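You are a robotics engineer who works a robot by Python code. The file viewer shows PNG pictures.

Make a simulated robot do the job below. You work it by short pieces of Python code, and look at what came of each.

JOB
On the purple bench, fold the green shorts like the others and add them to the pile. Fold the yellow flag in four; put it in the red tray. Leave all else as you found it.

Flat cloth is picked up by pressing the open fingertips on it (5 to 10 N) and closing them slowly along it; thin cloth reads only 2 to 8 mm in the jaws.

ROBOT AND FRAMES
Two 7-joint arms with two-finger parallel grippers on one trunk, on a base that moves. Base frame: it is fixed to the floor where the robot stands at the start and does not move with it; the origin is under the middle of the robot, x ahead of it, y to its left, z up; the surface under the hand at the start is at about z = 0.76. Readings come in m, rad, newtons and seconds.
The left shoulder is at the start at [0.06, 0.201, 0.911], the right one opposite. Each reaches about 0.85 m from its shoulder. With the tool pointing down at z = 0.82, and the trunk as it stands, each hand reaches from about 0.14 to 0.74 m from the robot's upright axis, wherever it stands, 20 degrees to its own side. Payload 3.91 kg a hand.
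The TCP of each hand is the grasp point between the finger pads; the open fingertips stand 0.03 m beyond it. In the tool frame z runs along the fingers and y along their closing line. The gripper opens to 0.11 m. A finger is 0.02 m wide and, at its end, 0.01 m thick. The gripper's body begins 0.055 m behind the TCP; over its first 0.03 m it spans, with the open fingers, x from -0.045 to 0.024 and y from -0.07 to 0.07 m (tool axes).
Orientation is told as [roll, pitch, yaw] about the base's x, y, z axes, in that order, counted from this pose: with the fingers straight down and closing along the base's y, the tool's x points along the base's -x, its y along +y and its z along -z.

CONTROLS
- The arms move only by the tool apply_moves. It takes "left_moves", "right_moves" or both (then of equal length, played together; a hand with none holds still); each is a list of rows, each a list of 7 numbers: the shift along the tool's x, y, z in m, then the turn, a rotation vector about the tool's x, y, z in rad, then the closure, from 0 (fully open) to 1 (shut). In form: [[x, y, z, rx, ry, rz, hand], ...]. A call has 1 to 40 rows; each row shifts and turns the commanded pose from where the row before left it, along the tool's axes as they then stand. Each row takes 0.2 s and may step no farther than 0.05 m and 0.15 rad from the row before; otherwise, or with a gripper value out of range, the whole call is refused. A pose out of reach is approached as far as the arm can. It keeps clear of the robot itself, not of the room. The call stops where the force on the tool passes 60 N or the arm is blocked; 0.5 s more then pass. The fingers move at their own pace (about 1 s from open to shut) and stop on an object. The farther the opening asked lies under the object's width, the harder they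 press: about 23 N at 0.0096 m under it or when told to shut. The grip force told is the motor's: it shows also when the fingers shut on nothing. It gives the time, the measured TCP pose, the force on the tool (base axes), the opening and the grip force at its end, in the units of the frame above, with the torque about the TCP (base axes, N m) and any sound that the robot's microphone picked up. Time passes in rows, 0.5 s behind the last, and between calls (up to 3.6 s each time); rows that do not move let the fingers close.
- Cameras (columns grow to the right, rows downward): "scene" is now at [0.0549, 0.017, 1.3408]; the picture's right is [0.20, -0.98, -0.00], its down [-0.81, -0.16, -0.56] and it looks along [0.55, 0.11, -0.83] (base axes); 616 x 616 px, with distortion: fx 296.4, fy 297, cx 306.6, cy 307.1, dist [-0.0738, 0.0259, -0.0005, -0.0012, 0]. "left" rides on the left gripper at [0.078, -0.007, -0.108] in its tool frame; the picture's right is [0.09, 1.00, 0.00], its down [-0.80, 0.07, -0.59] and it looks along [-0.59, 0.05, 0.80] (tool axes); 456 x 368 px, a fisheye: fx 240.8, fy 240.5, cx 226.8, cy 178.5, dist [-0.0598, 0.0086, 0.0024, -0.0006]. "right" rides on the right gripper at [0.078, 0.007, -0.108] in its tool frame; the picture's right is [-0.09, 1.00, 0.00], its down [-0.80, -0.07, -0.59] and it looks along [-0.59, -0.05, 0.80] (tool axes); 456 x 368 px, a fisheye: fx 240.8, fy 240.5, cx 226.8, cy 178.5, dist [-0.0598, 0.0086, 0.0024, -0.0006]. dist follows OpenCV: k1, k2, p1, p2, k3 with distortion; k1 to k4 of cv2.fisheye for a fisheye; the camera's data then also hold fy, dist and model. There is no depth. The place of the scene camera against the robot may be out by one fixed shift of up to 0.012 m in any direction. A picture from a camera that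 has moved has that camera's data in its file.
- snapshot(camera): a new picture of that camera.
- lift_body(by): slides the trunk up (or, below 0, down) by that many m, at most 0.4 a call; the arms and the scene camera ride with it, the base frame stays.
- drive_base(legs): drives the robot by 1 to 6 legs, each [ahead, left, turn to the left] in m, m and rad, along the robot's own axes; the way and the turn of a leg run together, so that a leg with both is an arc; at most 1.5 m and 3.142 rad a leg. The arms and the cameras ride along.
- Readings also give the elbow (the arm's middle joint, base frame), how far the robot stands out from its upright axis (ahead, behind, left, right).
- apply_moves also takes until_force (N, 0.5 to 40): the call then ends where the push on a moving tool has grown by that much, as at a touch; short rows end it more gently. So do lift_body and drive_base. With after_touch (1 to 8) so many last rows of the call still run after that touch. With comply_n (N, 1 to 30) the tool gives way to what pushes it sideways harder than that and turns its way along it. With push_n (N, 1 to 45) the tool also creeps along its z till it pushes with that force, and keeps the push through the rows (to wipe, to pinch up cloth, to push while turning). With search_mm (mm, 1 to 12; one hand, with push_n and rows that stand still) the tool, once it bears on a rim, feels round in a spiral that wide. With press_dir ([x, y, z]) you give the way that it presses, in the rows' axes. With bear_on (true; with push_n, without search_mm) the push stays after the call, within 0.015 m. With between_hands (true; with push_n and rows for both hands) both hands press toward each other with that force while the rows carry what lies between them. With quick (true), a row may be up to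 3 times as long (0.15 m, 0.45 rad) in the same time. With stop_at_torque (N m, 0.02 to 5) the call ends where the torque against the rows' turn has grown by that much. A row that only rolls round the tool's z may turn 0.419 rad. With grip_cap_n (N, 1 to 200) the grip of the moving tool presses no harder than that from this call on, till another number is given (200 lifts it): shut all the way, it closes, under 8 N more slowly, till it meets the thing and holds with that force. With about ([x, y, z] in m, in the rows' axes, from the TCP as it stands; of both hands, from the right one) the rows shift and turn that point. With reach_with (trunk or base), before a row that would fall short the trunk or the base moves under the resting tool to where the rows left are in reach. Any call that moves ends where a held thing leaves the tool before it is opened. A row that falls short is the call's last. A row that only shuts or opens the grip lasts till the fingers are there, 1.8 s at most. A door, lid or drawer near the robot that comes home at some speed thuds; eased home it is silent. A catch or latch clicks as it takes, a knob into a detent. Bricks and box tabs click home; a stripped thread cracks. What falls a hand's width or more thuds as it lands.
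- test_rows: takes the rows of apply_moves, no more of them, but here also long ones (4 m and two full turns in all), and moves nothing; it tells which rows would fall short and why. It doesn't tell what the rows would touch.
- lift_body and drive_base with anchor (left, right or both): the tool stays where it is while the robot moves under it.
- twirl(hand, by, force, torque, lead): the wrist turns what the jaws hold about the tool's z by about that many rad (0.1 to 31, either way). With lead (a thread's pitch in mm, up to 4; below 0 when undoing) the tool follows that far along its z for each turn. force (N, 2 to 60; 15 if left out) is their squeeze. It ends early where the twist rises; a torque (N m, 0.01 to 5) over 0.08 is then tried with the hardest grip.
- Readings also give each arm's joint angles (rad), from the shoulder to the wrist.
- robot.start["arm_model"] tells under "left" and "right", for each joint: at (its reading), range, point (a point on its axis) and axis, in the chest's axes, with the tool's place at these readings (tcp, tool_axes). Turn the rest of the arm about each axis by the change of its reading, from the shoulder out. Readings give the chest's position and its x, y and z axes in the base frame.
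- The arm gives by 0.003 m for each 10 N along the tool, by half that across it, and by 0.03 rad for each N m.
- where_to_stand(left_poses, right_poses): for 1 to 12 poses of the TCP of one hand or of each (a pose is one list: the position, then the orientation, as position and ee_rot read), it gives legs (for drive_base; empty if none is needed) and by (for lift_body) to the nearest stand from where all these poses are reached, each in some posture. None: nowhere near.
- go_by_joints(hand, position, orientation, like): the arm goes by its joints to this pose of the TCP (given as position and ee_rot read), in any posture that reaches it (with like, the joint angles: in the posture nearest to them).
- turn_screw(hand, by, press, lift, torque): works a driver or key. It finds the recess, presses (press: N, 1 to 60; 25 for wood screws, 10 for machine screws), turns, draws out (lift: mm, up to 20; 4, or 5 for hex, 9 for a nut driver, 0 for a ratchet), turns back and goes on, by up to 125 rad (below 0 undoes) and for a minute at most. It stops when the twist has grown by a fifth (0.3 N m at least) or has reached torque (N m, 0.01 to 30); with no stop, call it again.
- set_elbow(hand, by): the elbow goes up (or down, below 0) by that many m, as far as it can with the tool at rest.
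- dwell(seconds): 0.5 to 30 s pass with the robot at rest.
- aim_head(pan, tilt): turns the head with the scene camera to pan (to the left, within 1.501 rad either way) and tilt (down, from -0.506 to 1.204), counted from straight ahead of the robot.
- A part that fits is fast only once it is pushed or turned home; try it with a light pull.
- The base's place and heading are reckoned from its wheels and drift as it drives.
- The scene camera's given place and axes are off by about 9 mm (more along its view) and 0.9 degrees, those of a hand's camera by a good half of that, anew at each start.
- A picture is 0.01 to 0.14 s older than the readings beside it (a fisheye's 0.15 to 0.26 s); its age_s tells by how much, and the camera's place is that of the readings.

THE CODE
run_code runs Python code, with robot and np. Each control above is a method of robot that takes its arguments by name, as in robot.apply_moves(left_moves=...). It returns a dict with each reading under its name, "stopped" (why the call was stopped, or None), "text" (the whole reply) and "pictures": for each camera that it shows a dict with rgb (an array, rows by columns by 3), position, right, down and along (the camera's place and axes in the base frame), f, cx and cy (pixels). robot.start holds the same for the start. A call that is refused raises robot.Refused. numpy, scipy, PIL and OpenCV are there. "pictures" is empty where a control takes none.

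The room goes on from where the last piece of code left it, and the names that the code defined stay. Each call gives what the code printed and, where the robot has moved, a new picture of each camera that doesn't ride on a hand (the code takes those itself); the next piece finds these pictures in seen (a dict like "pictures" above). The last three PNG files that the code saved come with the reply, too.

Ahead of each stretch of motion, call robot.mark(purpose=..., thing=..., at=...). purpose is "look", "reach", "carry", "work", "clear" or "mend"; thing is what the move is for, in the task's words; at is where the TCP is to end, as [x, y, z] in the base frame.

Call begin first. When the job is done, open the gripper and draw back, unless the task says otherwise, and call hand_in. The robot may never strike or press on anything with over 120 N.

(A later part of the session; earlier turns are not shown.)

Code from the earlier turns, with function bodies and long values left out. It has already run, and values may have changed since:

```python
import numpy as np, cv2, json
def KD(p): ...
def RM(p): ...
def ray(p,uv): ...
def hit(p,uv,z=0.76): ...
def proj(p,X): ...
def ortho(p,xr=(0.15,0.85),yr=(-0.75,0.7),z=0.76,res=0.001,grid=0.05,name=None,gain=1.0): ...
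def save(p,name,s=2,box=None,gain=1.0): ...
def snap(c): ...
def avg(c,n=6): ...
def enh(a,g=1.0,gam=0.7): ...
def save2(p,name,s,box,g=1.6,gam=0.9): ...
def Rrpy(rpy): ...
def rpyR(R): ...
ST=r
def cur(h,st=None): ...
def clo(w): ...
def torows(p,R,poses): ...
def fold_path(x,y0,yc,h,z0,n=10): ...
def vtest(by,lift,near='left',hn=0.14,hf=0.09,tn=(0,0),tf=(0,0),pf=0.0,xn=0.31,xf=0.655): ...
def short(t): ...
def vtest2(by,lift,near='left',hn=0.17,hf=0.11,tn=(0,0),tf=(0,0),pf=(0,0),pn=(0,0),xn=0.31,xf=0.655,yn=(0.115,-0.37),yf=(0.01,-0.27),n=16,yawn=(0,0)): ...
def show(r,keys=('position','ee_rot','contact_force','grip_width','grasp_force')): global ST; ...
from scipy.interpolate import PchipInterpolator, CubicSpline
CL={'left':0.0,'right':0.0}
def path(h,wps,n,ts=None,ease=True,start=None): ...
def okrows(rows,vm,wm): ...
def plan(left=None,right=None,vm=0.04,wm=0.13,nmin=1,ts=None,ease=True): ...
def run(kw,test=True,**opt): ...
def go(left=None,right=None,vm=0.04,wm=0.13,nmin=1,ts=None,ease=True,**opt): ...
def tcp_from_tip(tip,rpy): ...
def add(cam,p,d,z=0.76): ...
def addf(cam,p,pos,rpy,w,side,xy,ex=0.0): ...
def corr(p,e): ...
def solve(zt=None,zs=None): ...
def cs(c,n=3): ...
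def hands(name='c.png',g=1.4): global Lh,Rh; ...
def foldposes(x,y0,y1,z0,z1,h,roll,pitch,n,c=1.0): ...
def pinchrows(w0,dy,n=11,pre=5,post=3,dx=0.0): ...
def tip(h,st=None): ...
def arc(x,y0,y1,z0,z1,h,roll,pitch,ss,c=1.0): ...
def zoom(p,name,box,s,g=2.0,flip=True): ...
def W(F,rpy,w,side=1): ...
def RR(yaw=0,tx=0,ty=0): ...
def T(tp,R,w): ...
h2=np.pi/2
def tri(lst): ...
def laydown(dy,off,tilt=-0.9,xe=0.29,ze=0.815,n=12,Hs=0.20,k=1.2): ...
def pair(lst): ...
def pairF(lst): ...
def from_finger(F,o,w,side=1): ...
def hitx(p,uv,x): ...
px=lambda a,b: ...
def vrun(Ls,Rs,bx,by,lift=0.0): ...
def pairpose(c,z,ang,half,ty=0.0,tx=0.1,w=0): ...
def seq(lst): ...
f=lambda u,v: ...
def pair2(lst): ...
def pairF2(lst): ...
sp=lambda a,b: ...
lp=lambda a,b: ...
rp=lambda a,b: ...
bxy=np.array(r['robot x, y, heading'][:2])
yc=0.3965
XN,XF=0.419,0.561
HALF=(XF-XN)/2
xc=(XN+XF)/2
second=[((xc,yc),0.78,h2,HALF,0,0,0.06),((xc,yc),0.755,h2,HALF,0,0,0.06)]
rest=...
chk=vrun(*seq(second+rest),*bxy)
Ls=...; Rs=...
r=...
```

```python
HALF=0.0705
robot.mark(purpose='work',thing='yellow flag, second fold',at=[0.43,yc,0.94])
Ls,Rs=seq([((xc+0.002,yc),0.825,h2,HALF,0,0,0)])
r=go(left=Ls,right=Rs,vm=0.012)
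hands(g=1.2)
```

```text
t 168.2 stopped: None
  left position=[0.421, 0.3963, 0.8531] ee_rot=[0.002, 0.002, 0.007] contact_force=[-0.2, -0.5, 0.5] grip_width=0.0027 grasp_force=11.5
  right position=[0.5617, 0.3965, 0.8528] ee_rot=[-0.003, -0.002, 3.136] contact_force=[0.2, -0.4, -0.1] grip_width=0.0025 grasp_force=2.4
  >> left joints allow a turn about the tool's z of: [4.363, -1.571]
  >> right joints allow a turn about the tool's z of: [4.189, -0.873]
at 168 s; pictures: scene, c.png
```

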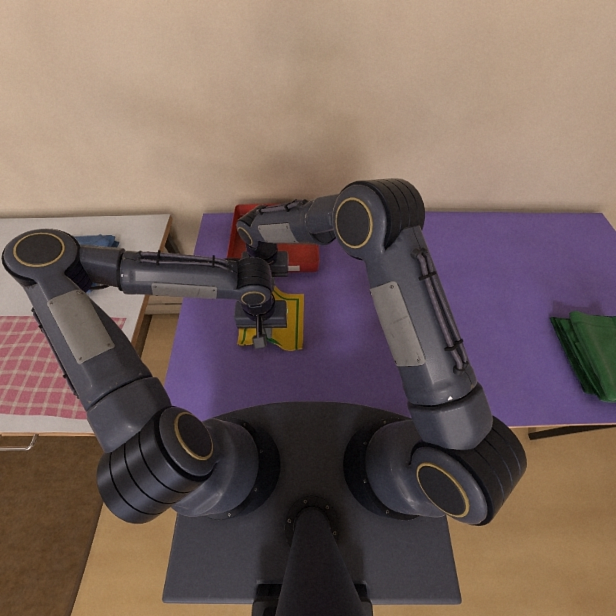

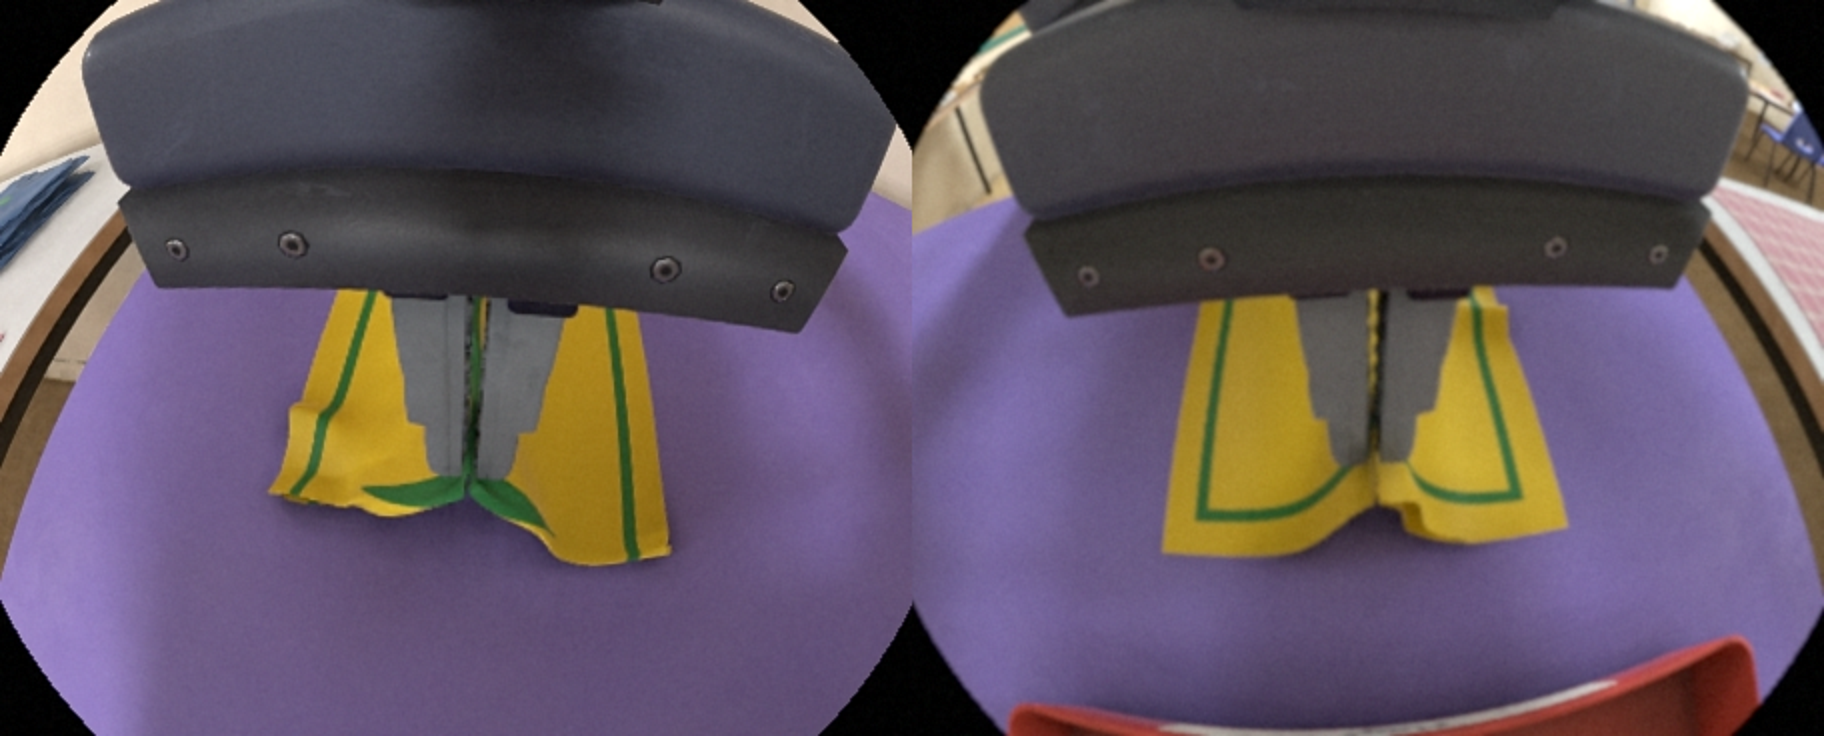

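```python
def pairplan(keys,vm=0.022,wm=0.09,ts=None,w=0.0):
    """keys: rows of (cx,cy,z,ang,ty); the first is the present state. The pair stays rigid."""
    K=np.array(keys,float)
    if ts is None:
        d=np.linalg.norm(np.diff(K,axis=0)*[1,1,1,0.17,0.12],axis=1); ts=np.r_[0,np.cumsum(d)]/d.sum()
    I=PchipInterpolator(ts,K)
    for n in range(2,41):
        s=np.arange(1,n+1)/n; s=0.45*s+0.55*s*s*(3-2*s)
        P_=[pairpose(k[:2],k[2],k[3],HALF,k[4],0.0,w) for k in I(np.clip(s,0,1))]
        kw=dict(left_moves=torows(*cur('left'),[(a[0],a[1],clo(w)) for a,b in P_]),right_moves=torows(*cur('right'),[(b[0],b[1],clo(w)) for a,b in P_]))
        if all(okrows(v,vm,wm) for v in kw.values()): return kw
    return kw
HALF=0.070
k0=[xc+0.002,yc,0.823,h2,0]
carry=[k0,[0.497,yc,0.90,h2,0],[0.56,0.398,0.955,1.0,-0.05],[0.70,0.40,0.962,0.2,-0.3],[0.835,0.40,0.945,0,-0.6]]
lay=[[0.87,0.40,0.895,0,-0.7],[0.835,0.40,0.862,0,-0.68],[0.78,0.40,0.815,0,-0.62],[0.742,0.40,0.776,0,-0.58]]
print('whole way:',short(robot.test_rows(**pairplan(carry+lay,vm=0.045,wm=0.14))))
kw=pairplan(carry,vm=0.028,wm=0.11); print(len(kw['left_moves']))
robot.mark(purpose='carry',thing='yellow flag, to the red tray',at=[0.725,0.47,0.80])
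r=run(kw)
if r:
    hands(g=1.3)
    ortho(Lh,name='a.png',xr=(0.6,1.0),yr=(0.2,0.62),z=0.812,res=0.0005,grid=0.02,gain=1.3)
```

```text
whole way: {}
35
t 176.2 stopped: None
  left position=[0.8186, 0.4688, 0.97] ee_rot=[0.601, 0.0, -1.574] contact_force=[0.2, 0.1, 0.5] grip_width=0.0027 grasp_force=11.5
  right position=[0.8189, 0.3312, 0.97] ee_rot=[-0.602, 0.002, 1.573] contact_force=[0.0, 0.1, 0.1] grip_width=0.0025 grasp_force=3.4
  >> left joints allow a turn about the tool's z of: [1.92, -4.014]
  >> right joints allow a turn about the tool's z of: [4.189, -1.92]
at 177 s; pictures: scene, c.png, a.png
```

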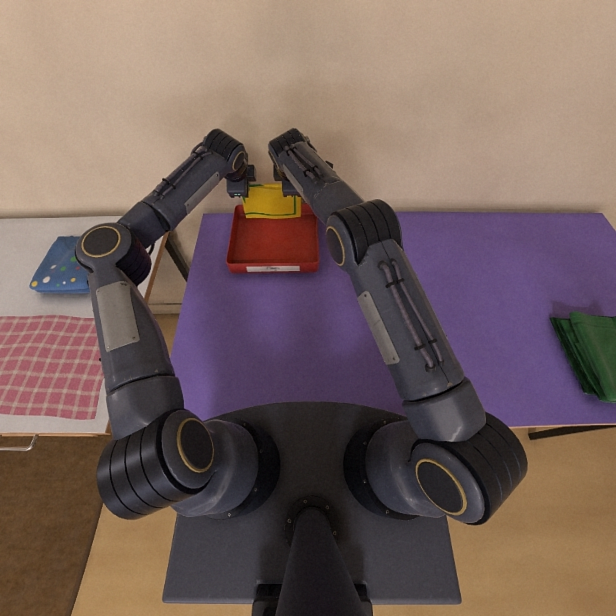

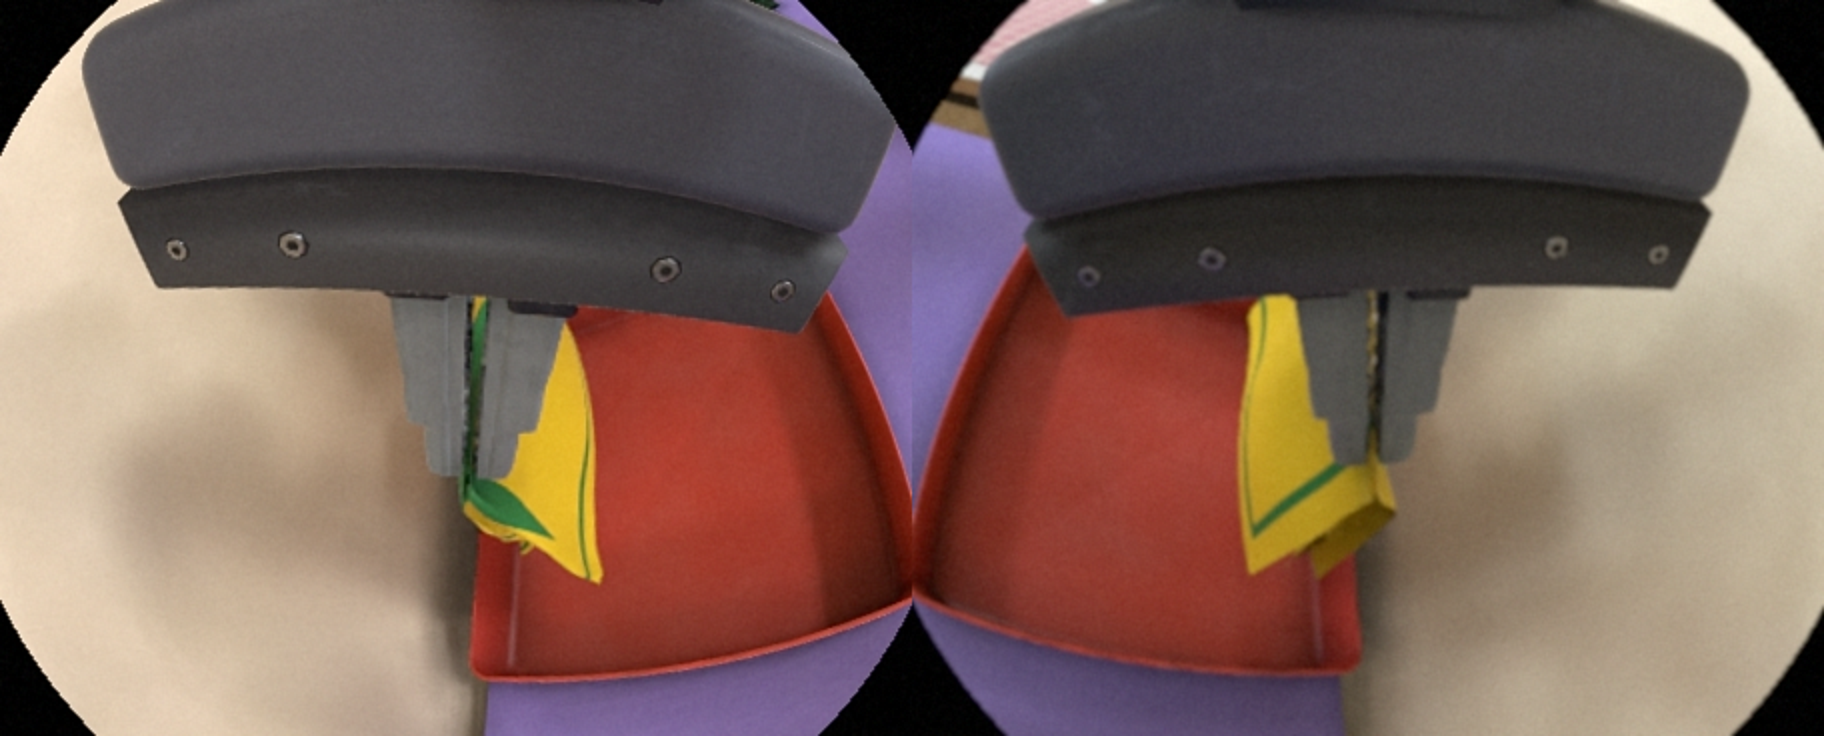

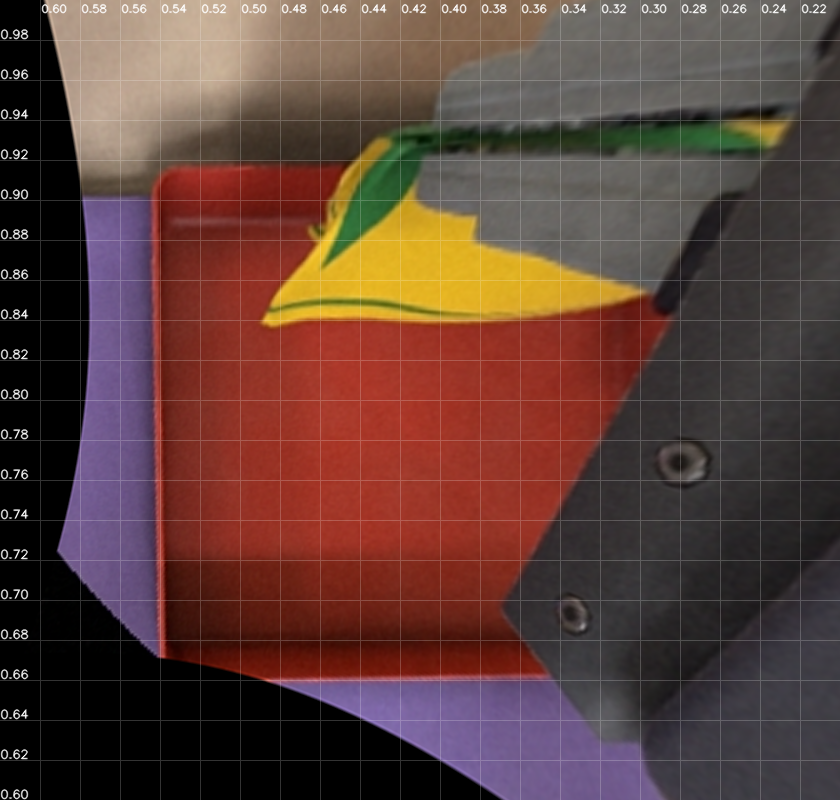

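```python
lay=[carry[-1],[0.863,0.40,0.892,0,-0.68],[0.828,0.40,0.866,0,-0.66],[0.772,0.40,0.822,0,-0.62],[0.738,0.40,0.776,0,-0.58]]
r=run(pairplan(lay,vm=0.016))
if r:
    hands(g=1.4)
```

```text
t 181.7 stopped: None
  left position=[0.7212, 0.4698, 0.8018] ee_rot=[0.585, 0.004, -1.569] contact_force=[0.1, 0.0, 0.5] grip_width=0.0027 grasp_force=10.8
  right position=[0.7202, 0.3297, 0.8017] ee_rot=[-0.583, 0.0, 1.573] contact_force=[0.0, -0.3, 0.0] grip_width=0.0025 grasp_force=3.4
  >> left joints allow a turn about the tool's z of: [2.618, -4.014]
  >> right joints allow a turn about the tool's z of: [4.712, -2.793]
at 183 s; pictures: scene, c.png
```

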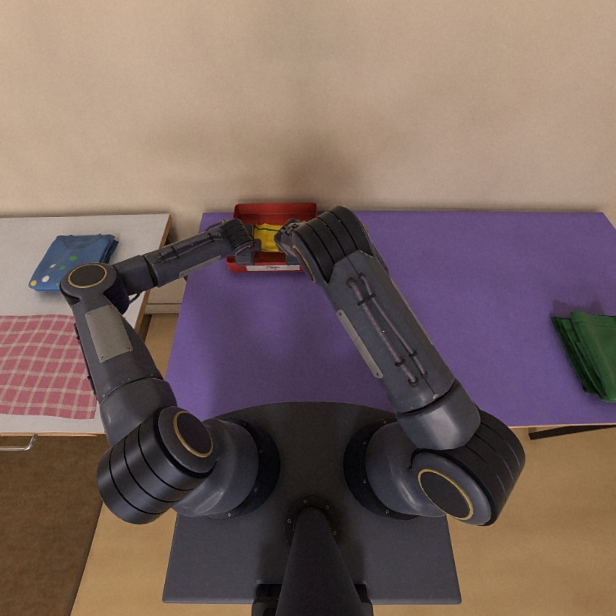

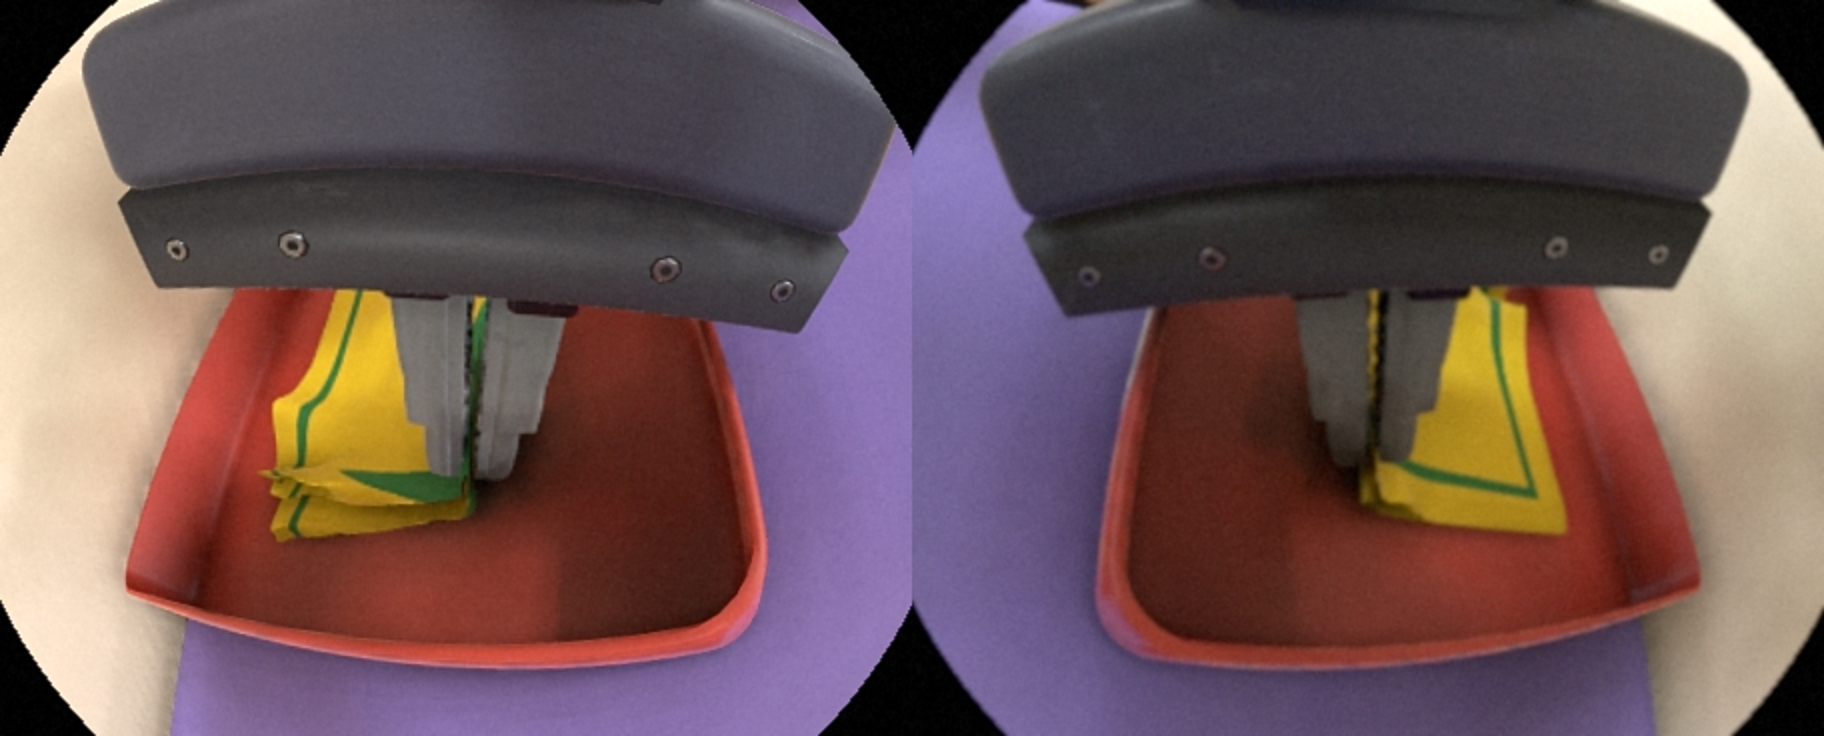

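```python
YL,YR=0.470,0.330
C=[(0.736,0.736,0.775,-0.56,0.017),(0.722,0.722,0.774,-0.40,0.017),(0.708,0.708,0.776,-0.25,0.018),(0.712,0.712,0.85,-0.22,0.035)]
robot.mark(purpose='clear',thing='yellow flag',at=[0.72,0.47,0.885])
r=go(**pairF2(C),vm=0.02,ts=[0.2,0.42,0.62,1],ease=False)
if r:
    hands(g=1.4)
    ortho(Lh,name='a.png',xr=(0.64,0.94),yr=(0.25,0.57),z=0.766,res=0.0004,grid=0.02,gain=1.3)
    ortho(Rh,name='b.png',xr=(0.64,0.94),yr=(0.23,0.55),z=0.766,res=0.0004,grid=0.02,gain=1.3)
```

```text
t 187.0 stopped: None
  left position=[0.7234, 0.4709, 0.8829] ee_rot=[0.211, -0.005, -1.576] contact_force=[-0.2, -0.3, 0.6] grip_width=0.0355 grasp_force=0.0
  right position=[0.7226, 0.3304, 0.8826] ee_rot=[-0.218, 0.003, 1.572] contact_force=[0.3, -0.1, -0.2] grip_width=0.0355 grasp_force=0.0
  >> left joints allow a turn about the tool's z of: [1.92, -4.014]
  >> right joints allow a turn about the tool's z of: [4.363, -2.094]
at 187 s; pictures: scene, c.png, a.png, b.png
```

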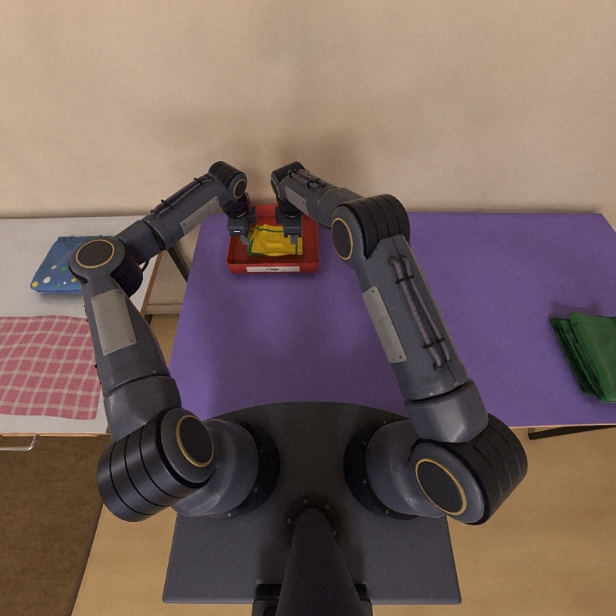

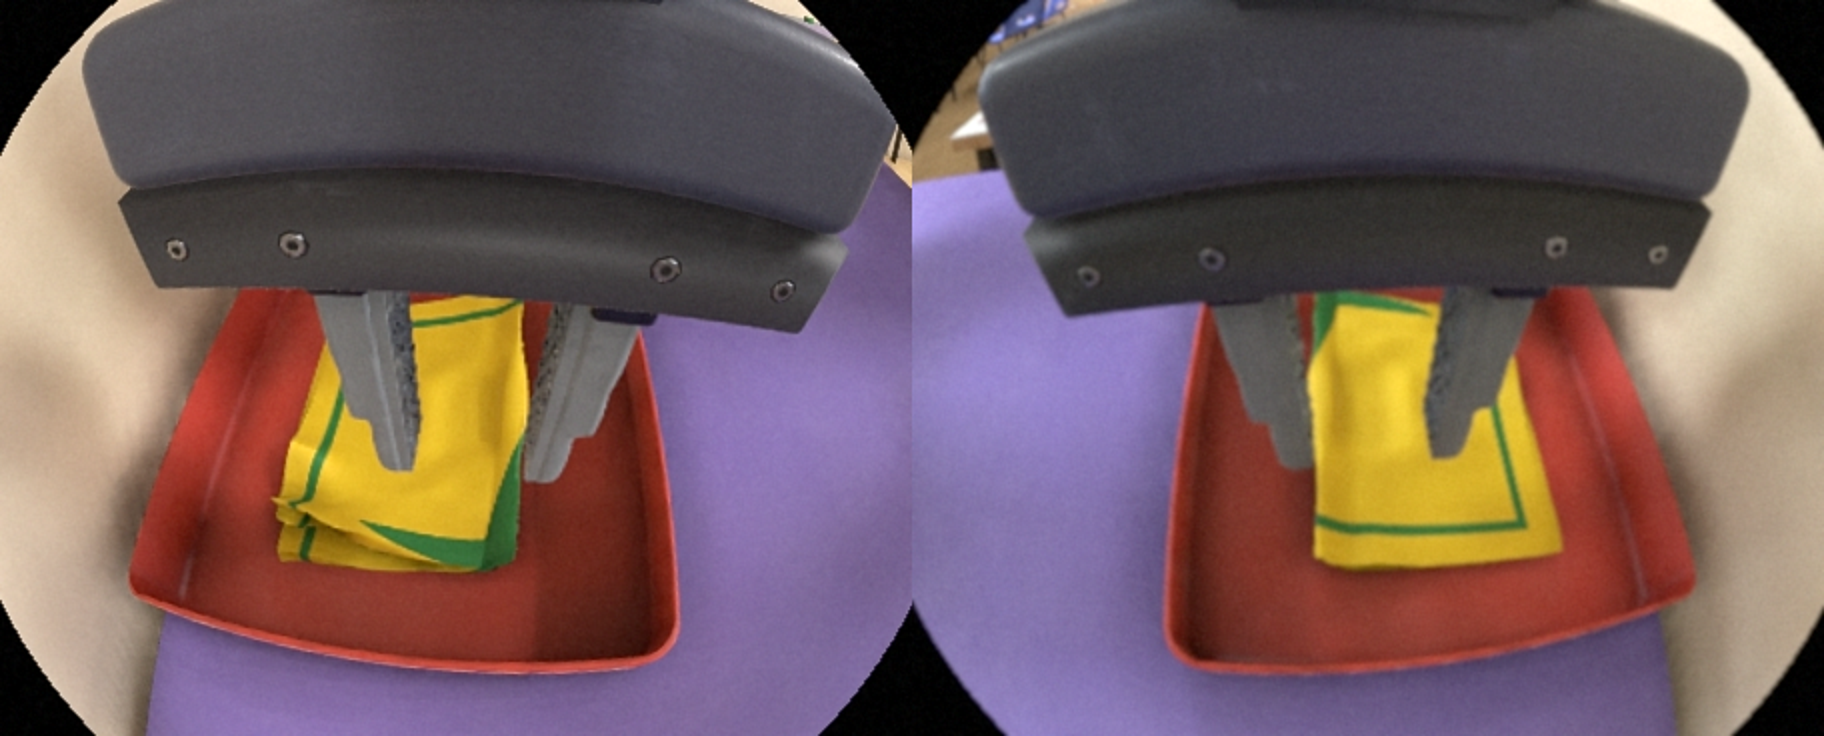

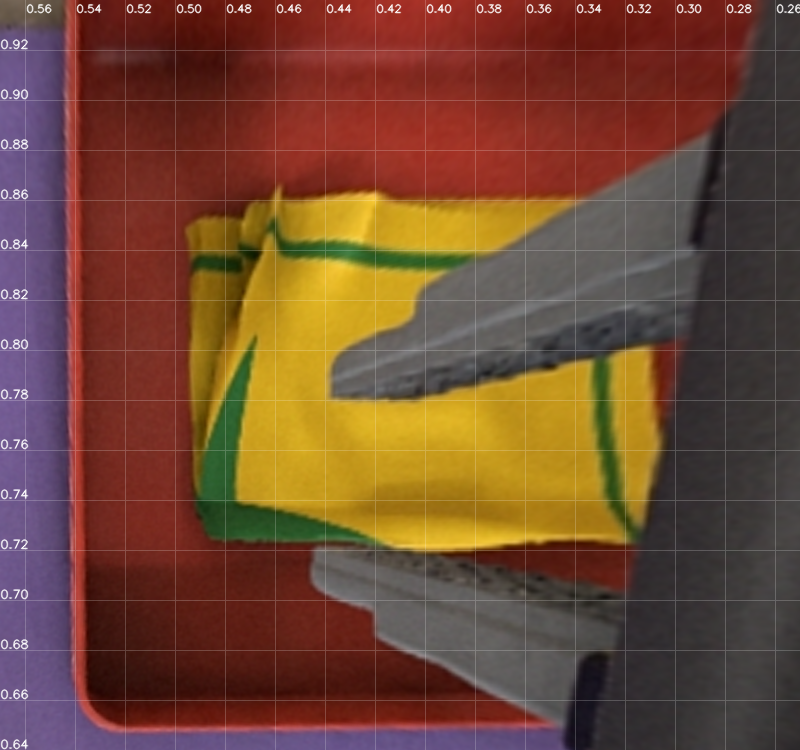

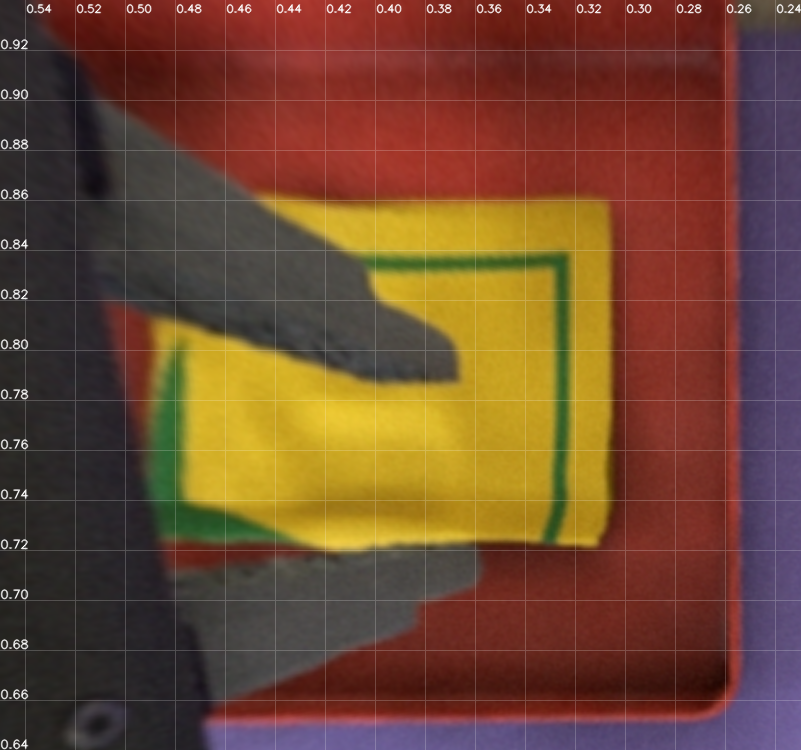

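```python
robot.mark(purpose='clear',thing='yellow flag',at=[0.50,0.56,0.96])
r=go(left=[T([0.66,0.49,0.90],RR(-h2,0,-0.15),0.06),T([0.50,0.56,0.93],RR(-h2),0.11)],right=[T([0.66,0.29,0.90],RR(h2,0,-0.15),0.06),T([0.52,0.16,0.93],RR(h2),0.11)],vm=0.035)
S=cs('scene'); zoom(S,'a.png',(210,185,340,290),8,g=1.3,flip=False)
robot.mark(purpose='look',thing='pile of folded shorts',at=list(map(float,r['right_position'])))
r=robot.aim_head(pan=-0.6,tilt=0.9); show(r)
S5=cs('scene')
uv=proj(S5,[0.36,-0.54,0.81])[0]; u,v=int(uv[0]),int(uv[1])
zoom(S5,'b.png',(u-55,v-50,u+55,v+50),9,g=1.8,flip=False)
ortho(S5,name='c.png',xr=(0.15,0.65),yr=(-0.8,-0.3),z=0.80,res=0.0006,grid=0.05,gain=1.8)
```

```text
t 190.1 stopped: None
  left position=[0.4992, 0.5593, 0.9592] ee_rot=[0.009, 0.0, -1.571] contact_force=[-0.3, -0.4, 0.2] grip_width=0.11 grasp_force=0.0
  right position=[0.5201, 0.1597, 0.9591] ee_rot=[0.0, -0.005, 1.567] contact_force=[0.2, 0.0, 0.0] grip_width=0.11 grasp_force=0.1
  >> left joints allow a turn about the tool's z of: [2.269, -4.014]
  >> right joints allow a turn about the tool's z of: [5.236, -2.269]
t 191.5 stopped: None
  left position=[0.4992, 0.5593, 0.9592] ee_rot=[0.009, 0.0, -1.571] contact_force=[0.0, -0.3, 0.2] grip_width=0.11 grasp_force=0.1
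  right position=[0.5202, 0.1597, 0.9592] ee_rot=[0.0, -0.005, 1.567] contact_force=[0.3, 0.0, 0.2] grip_width=0.11 grasp_force=0.1
at 192 s; pictures: scene, a.png, b.png, c.png
```

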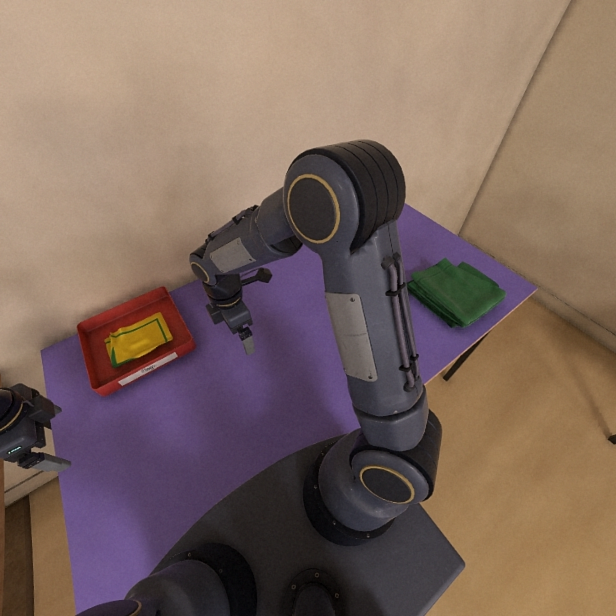

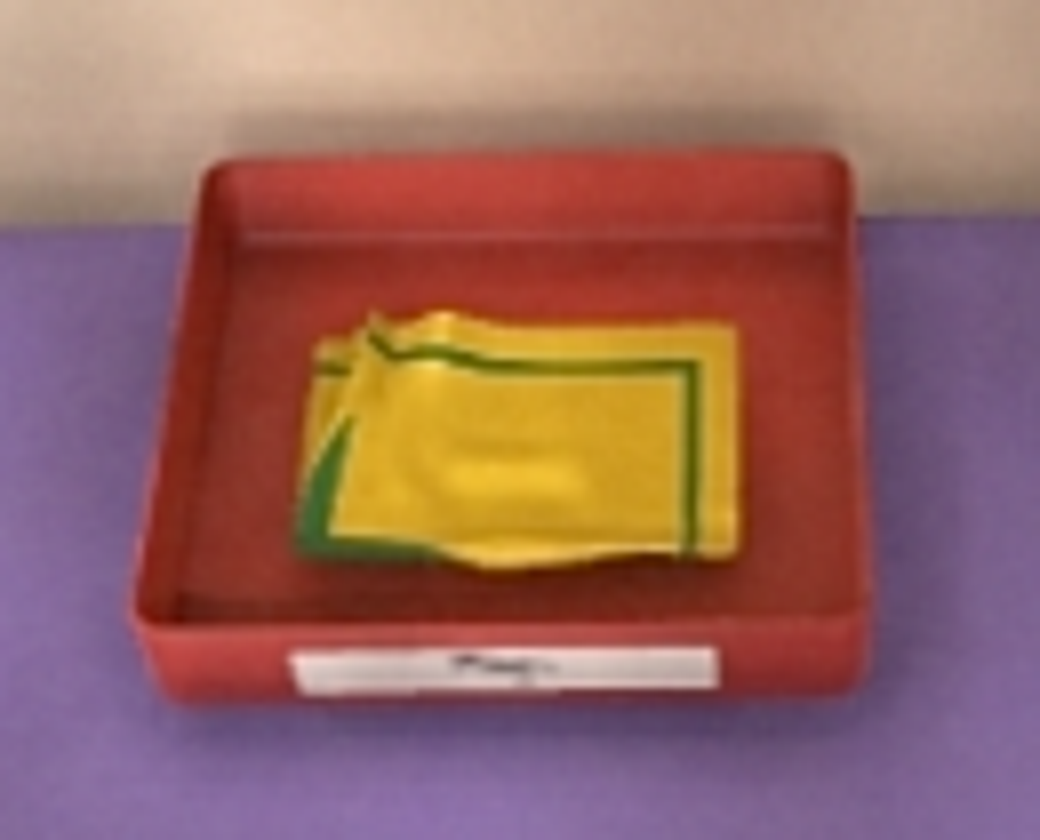

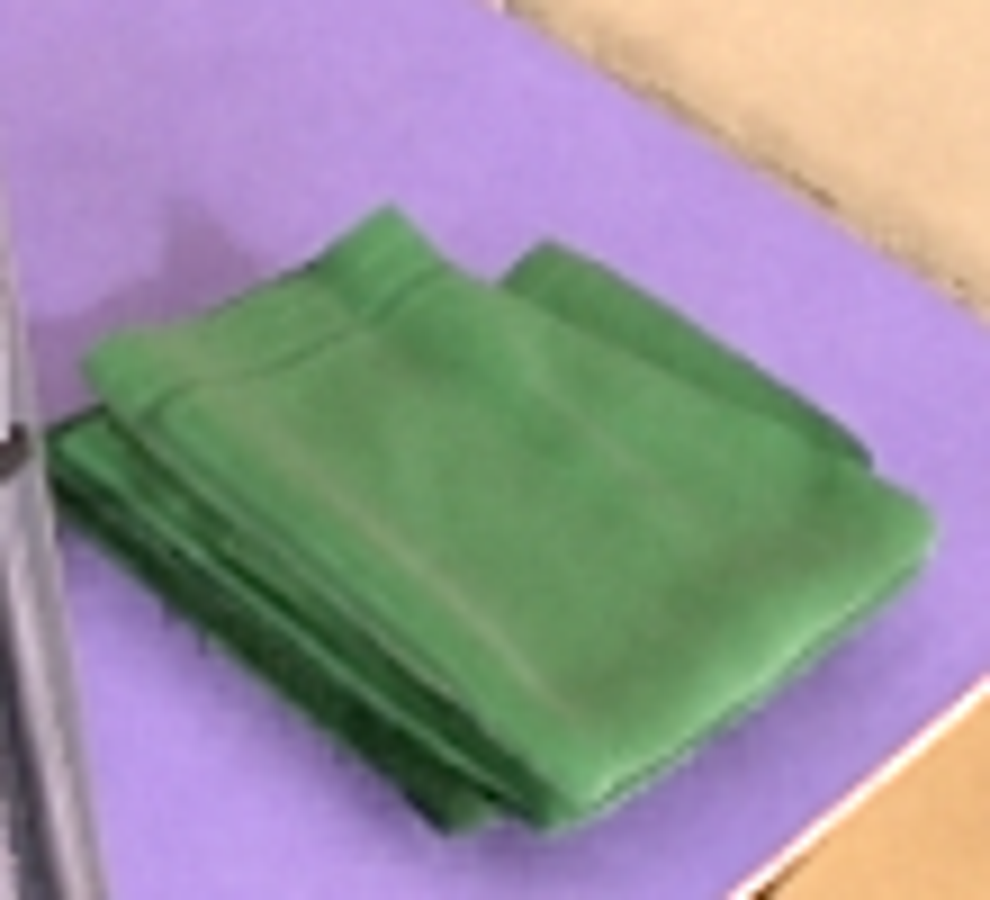

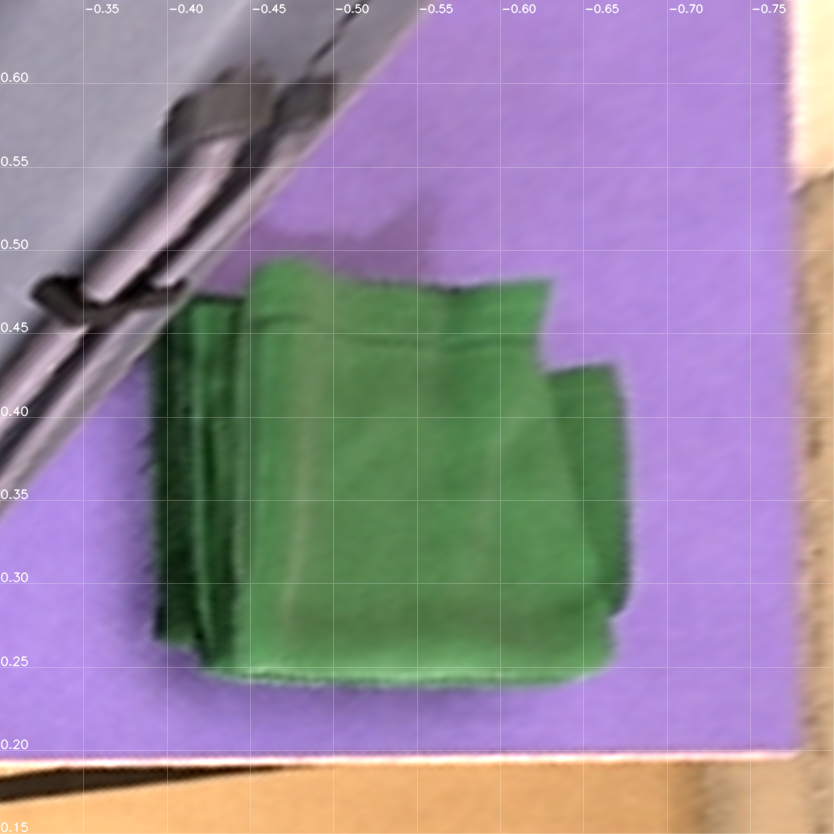

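Request:
hand_in()

```text
Handed in.
```

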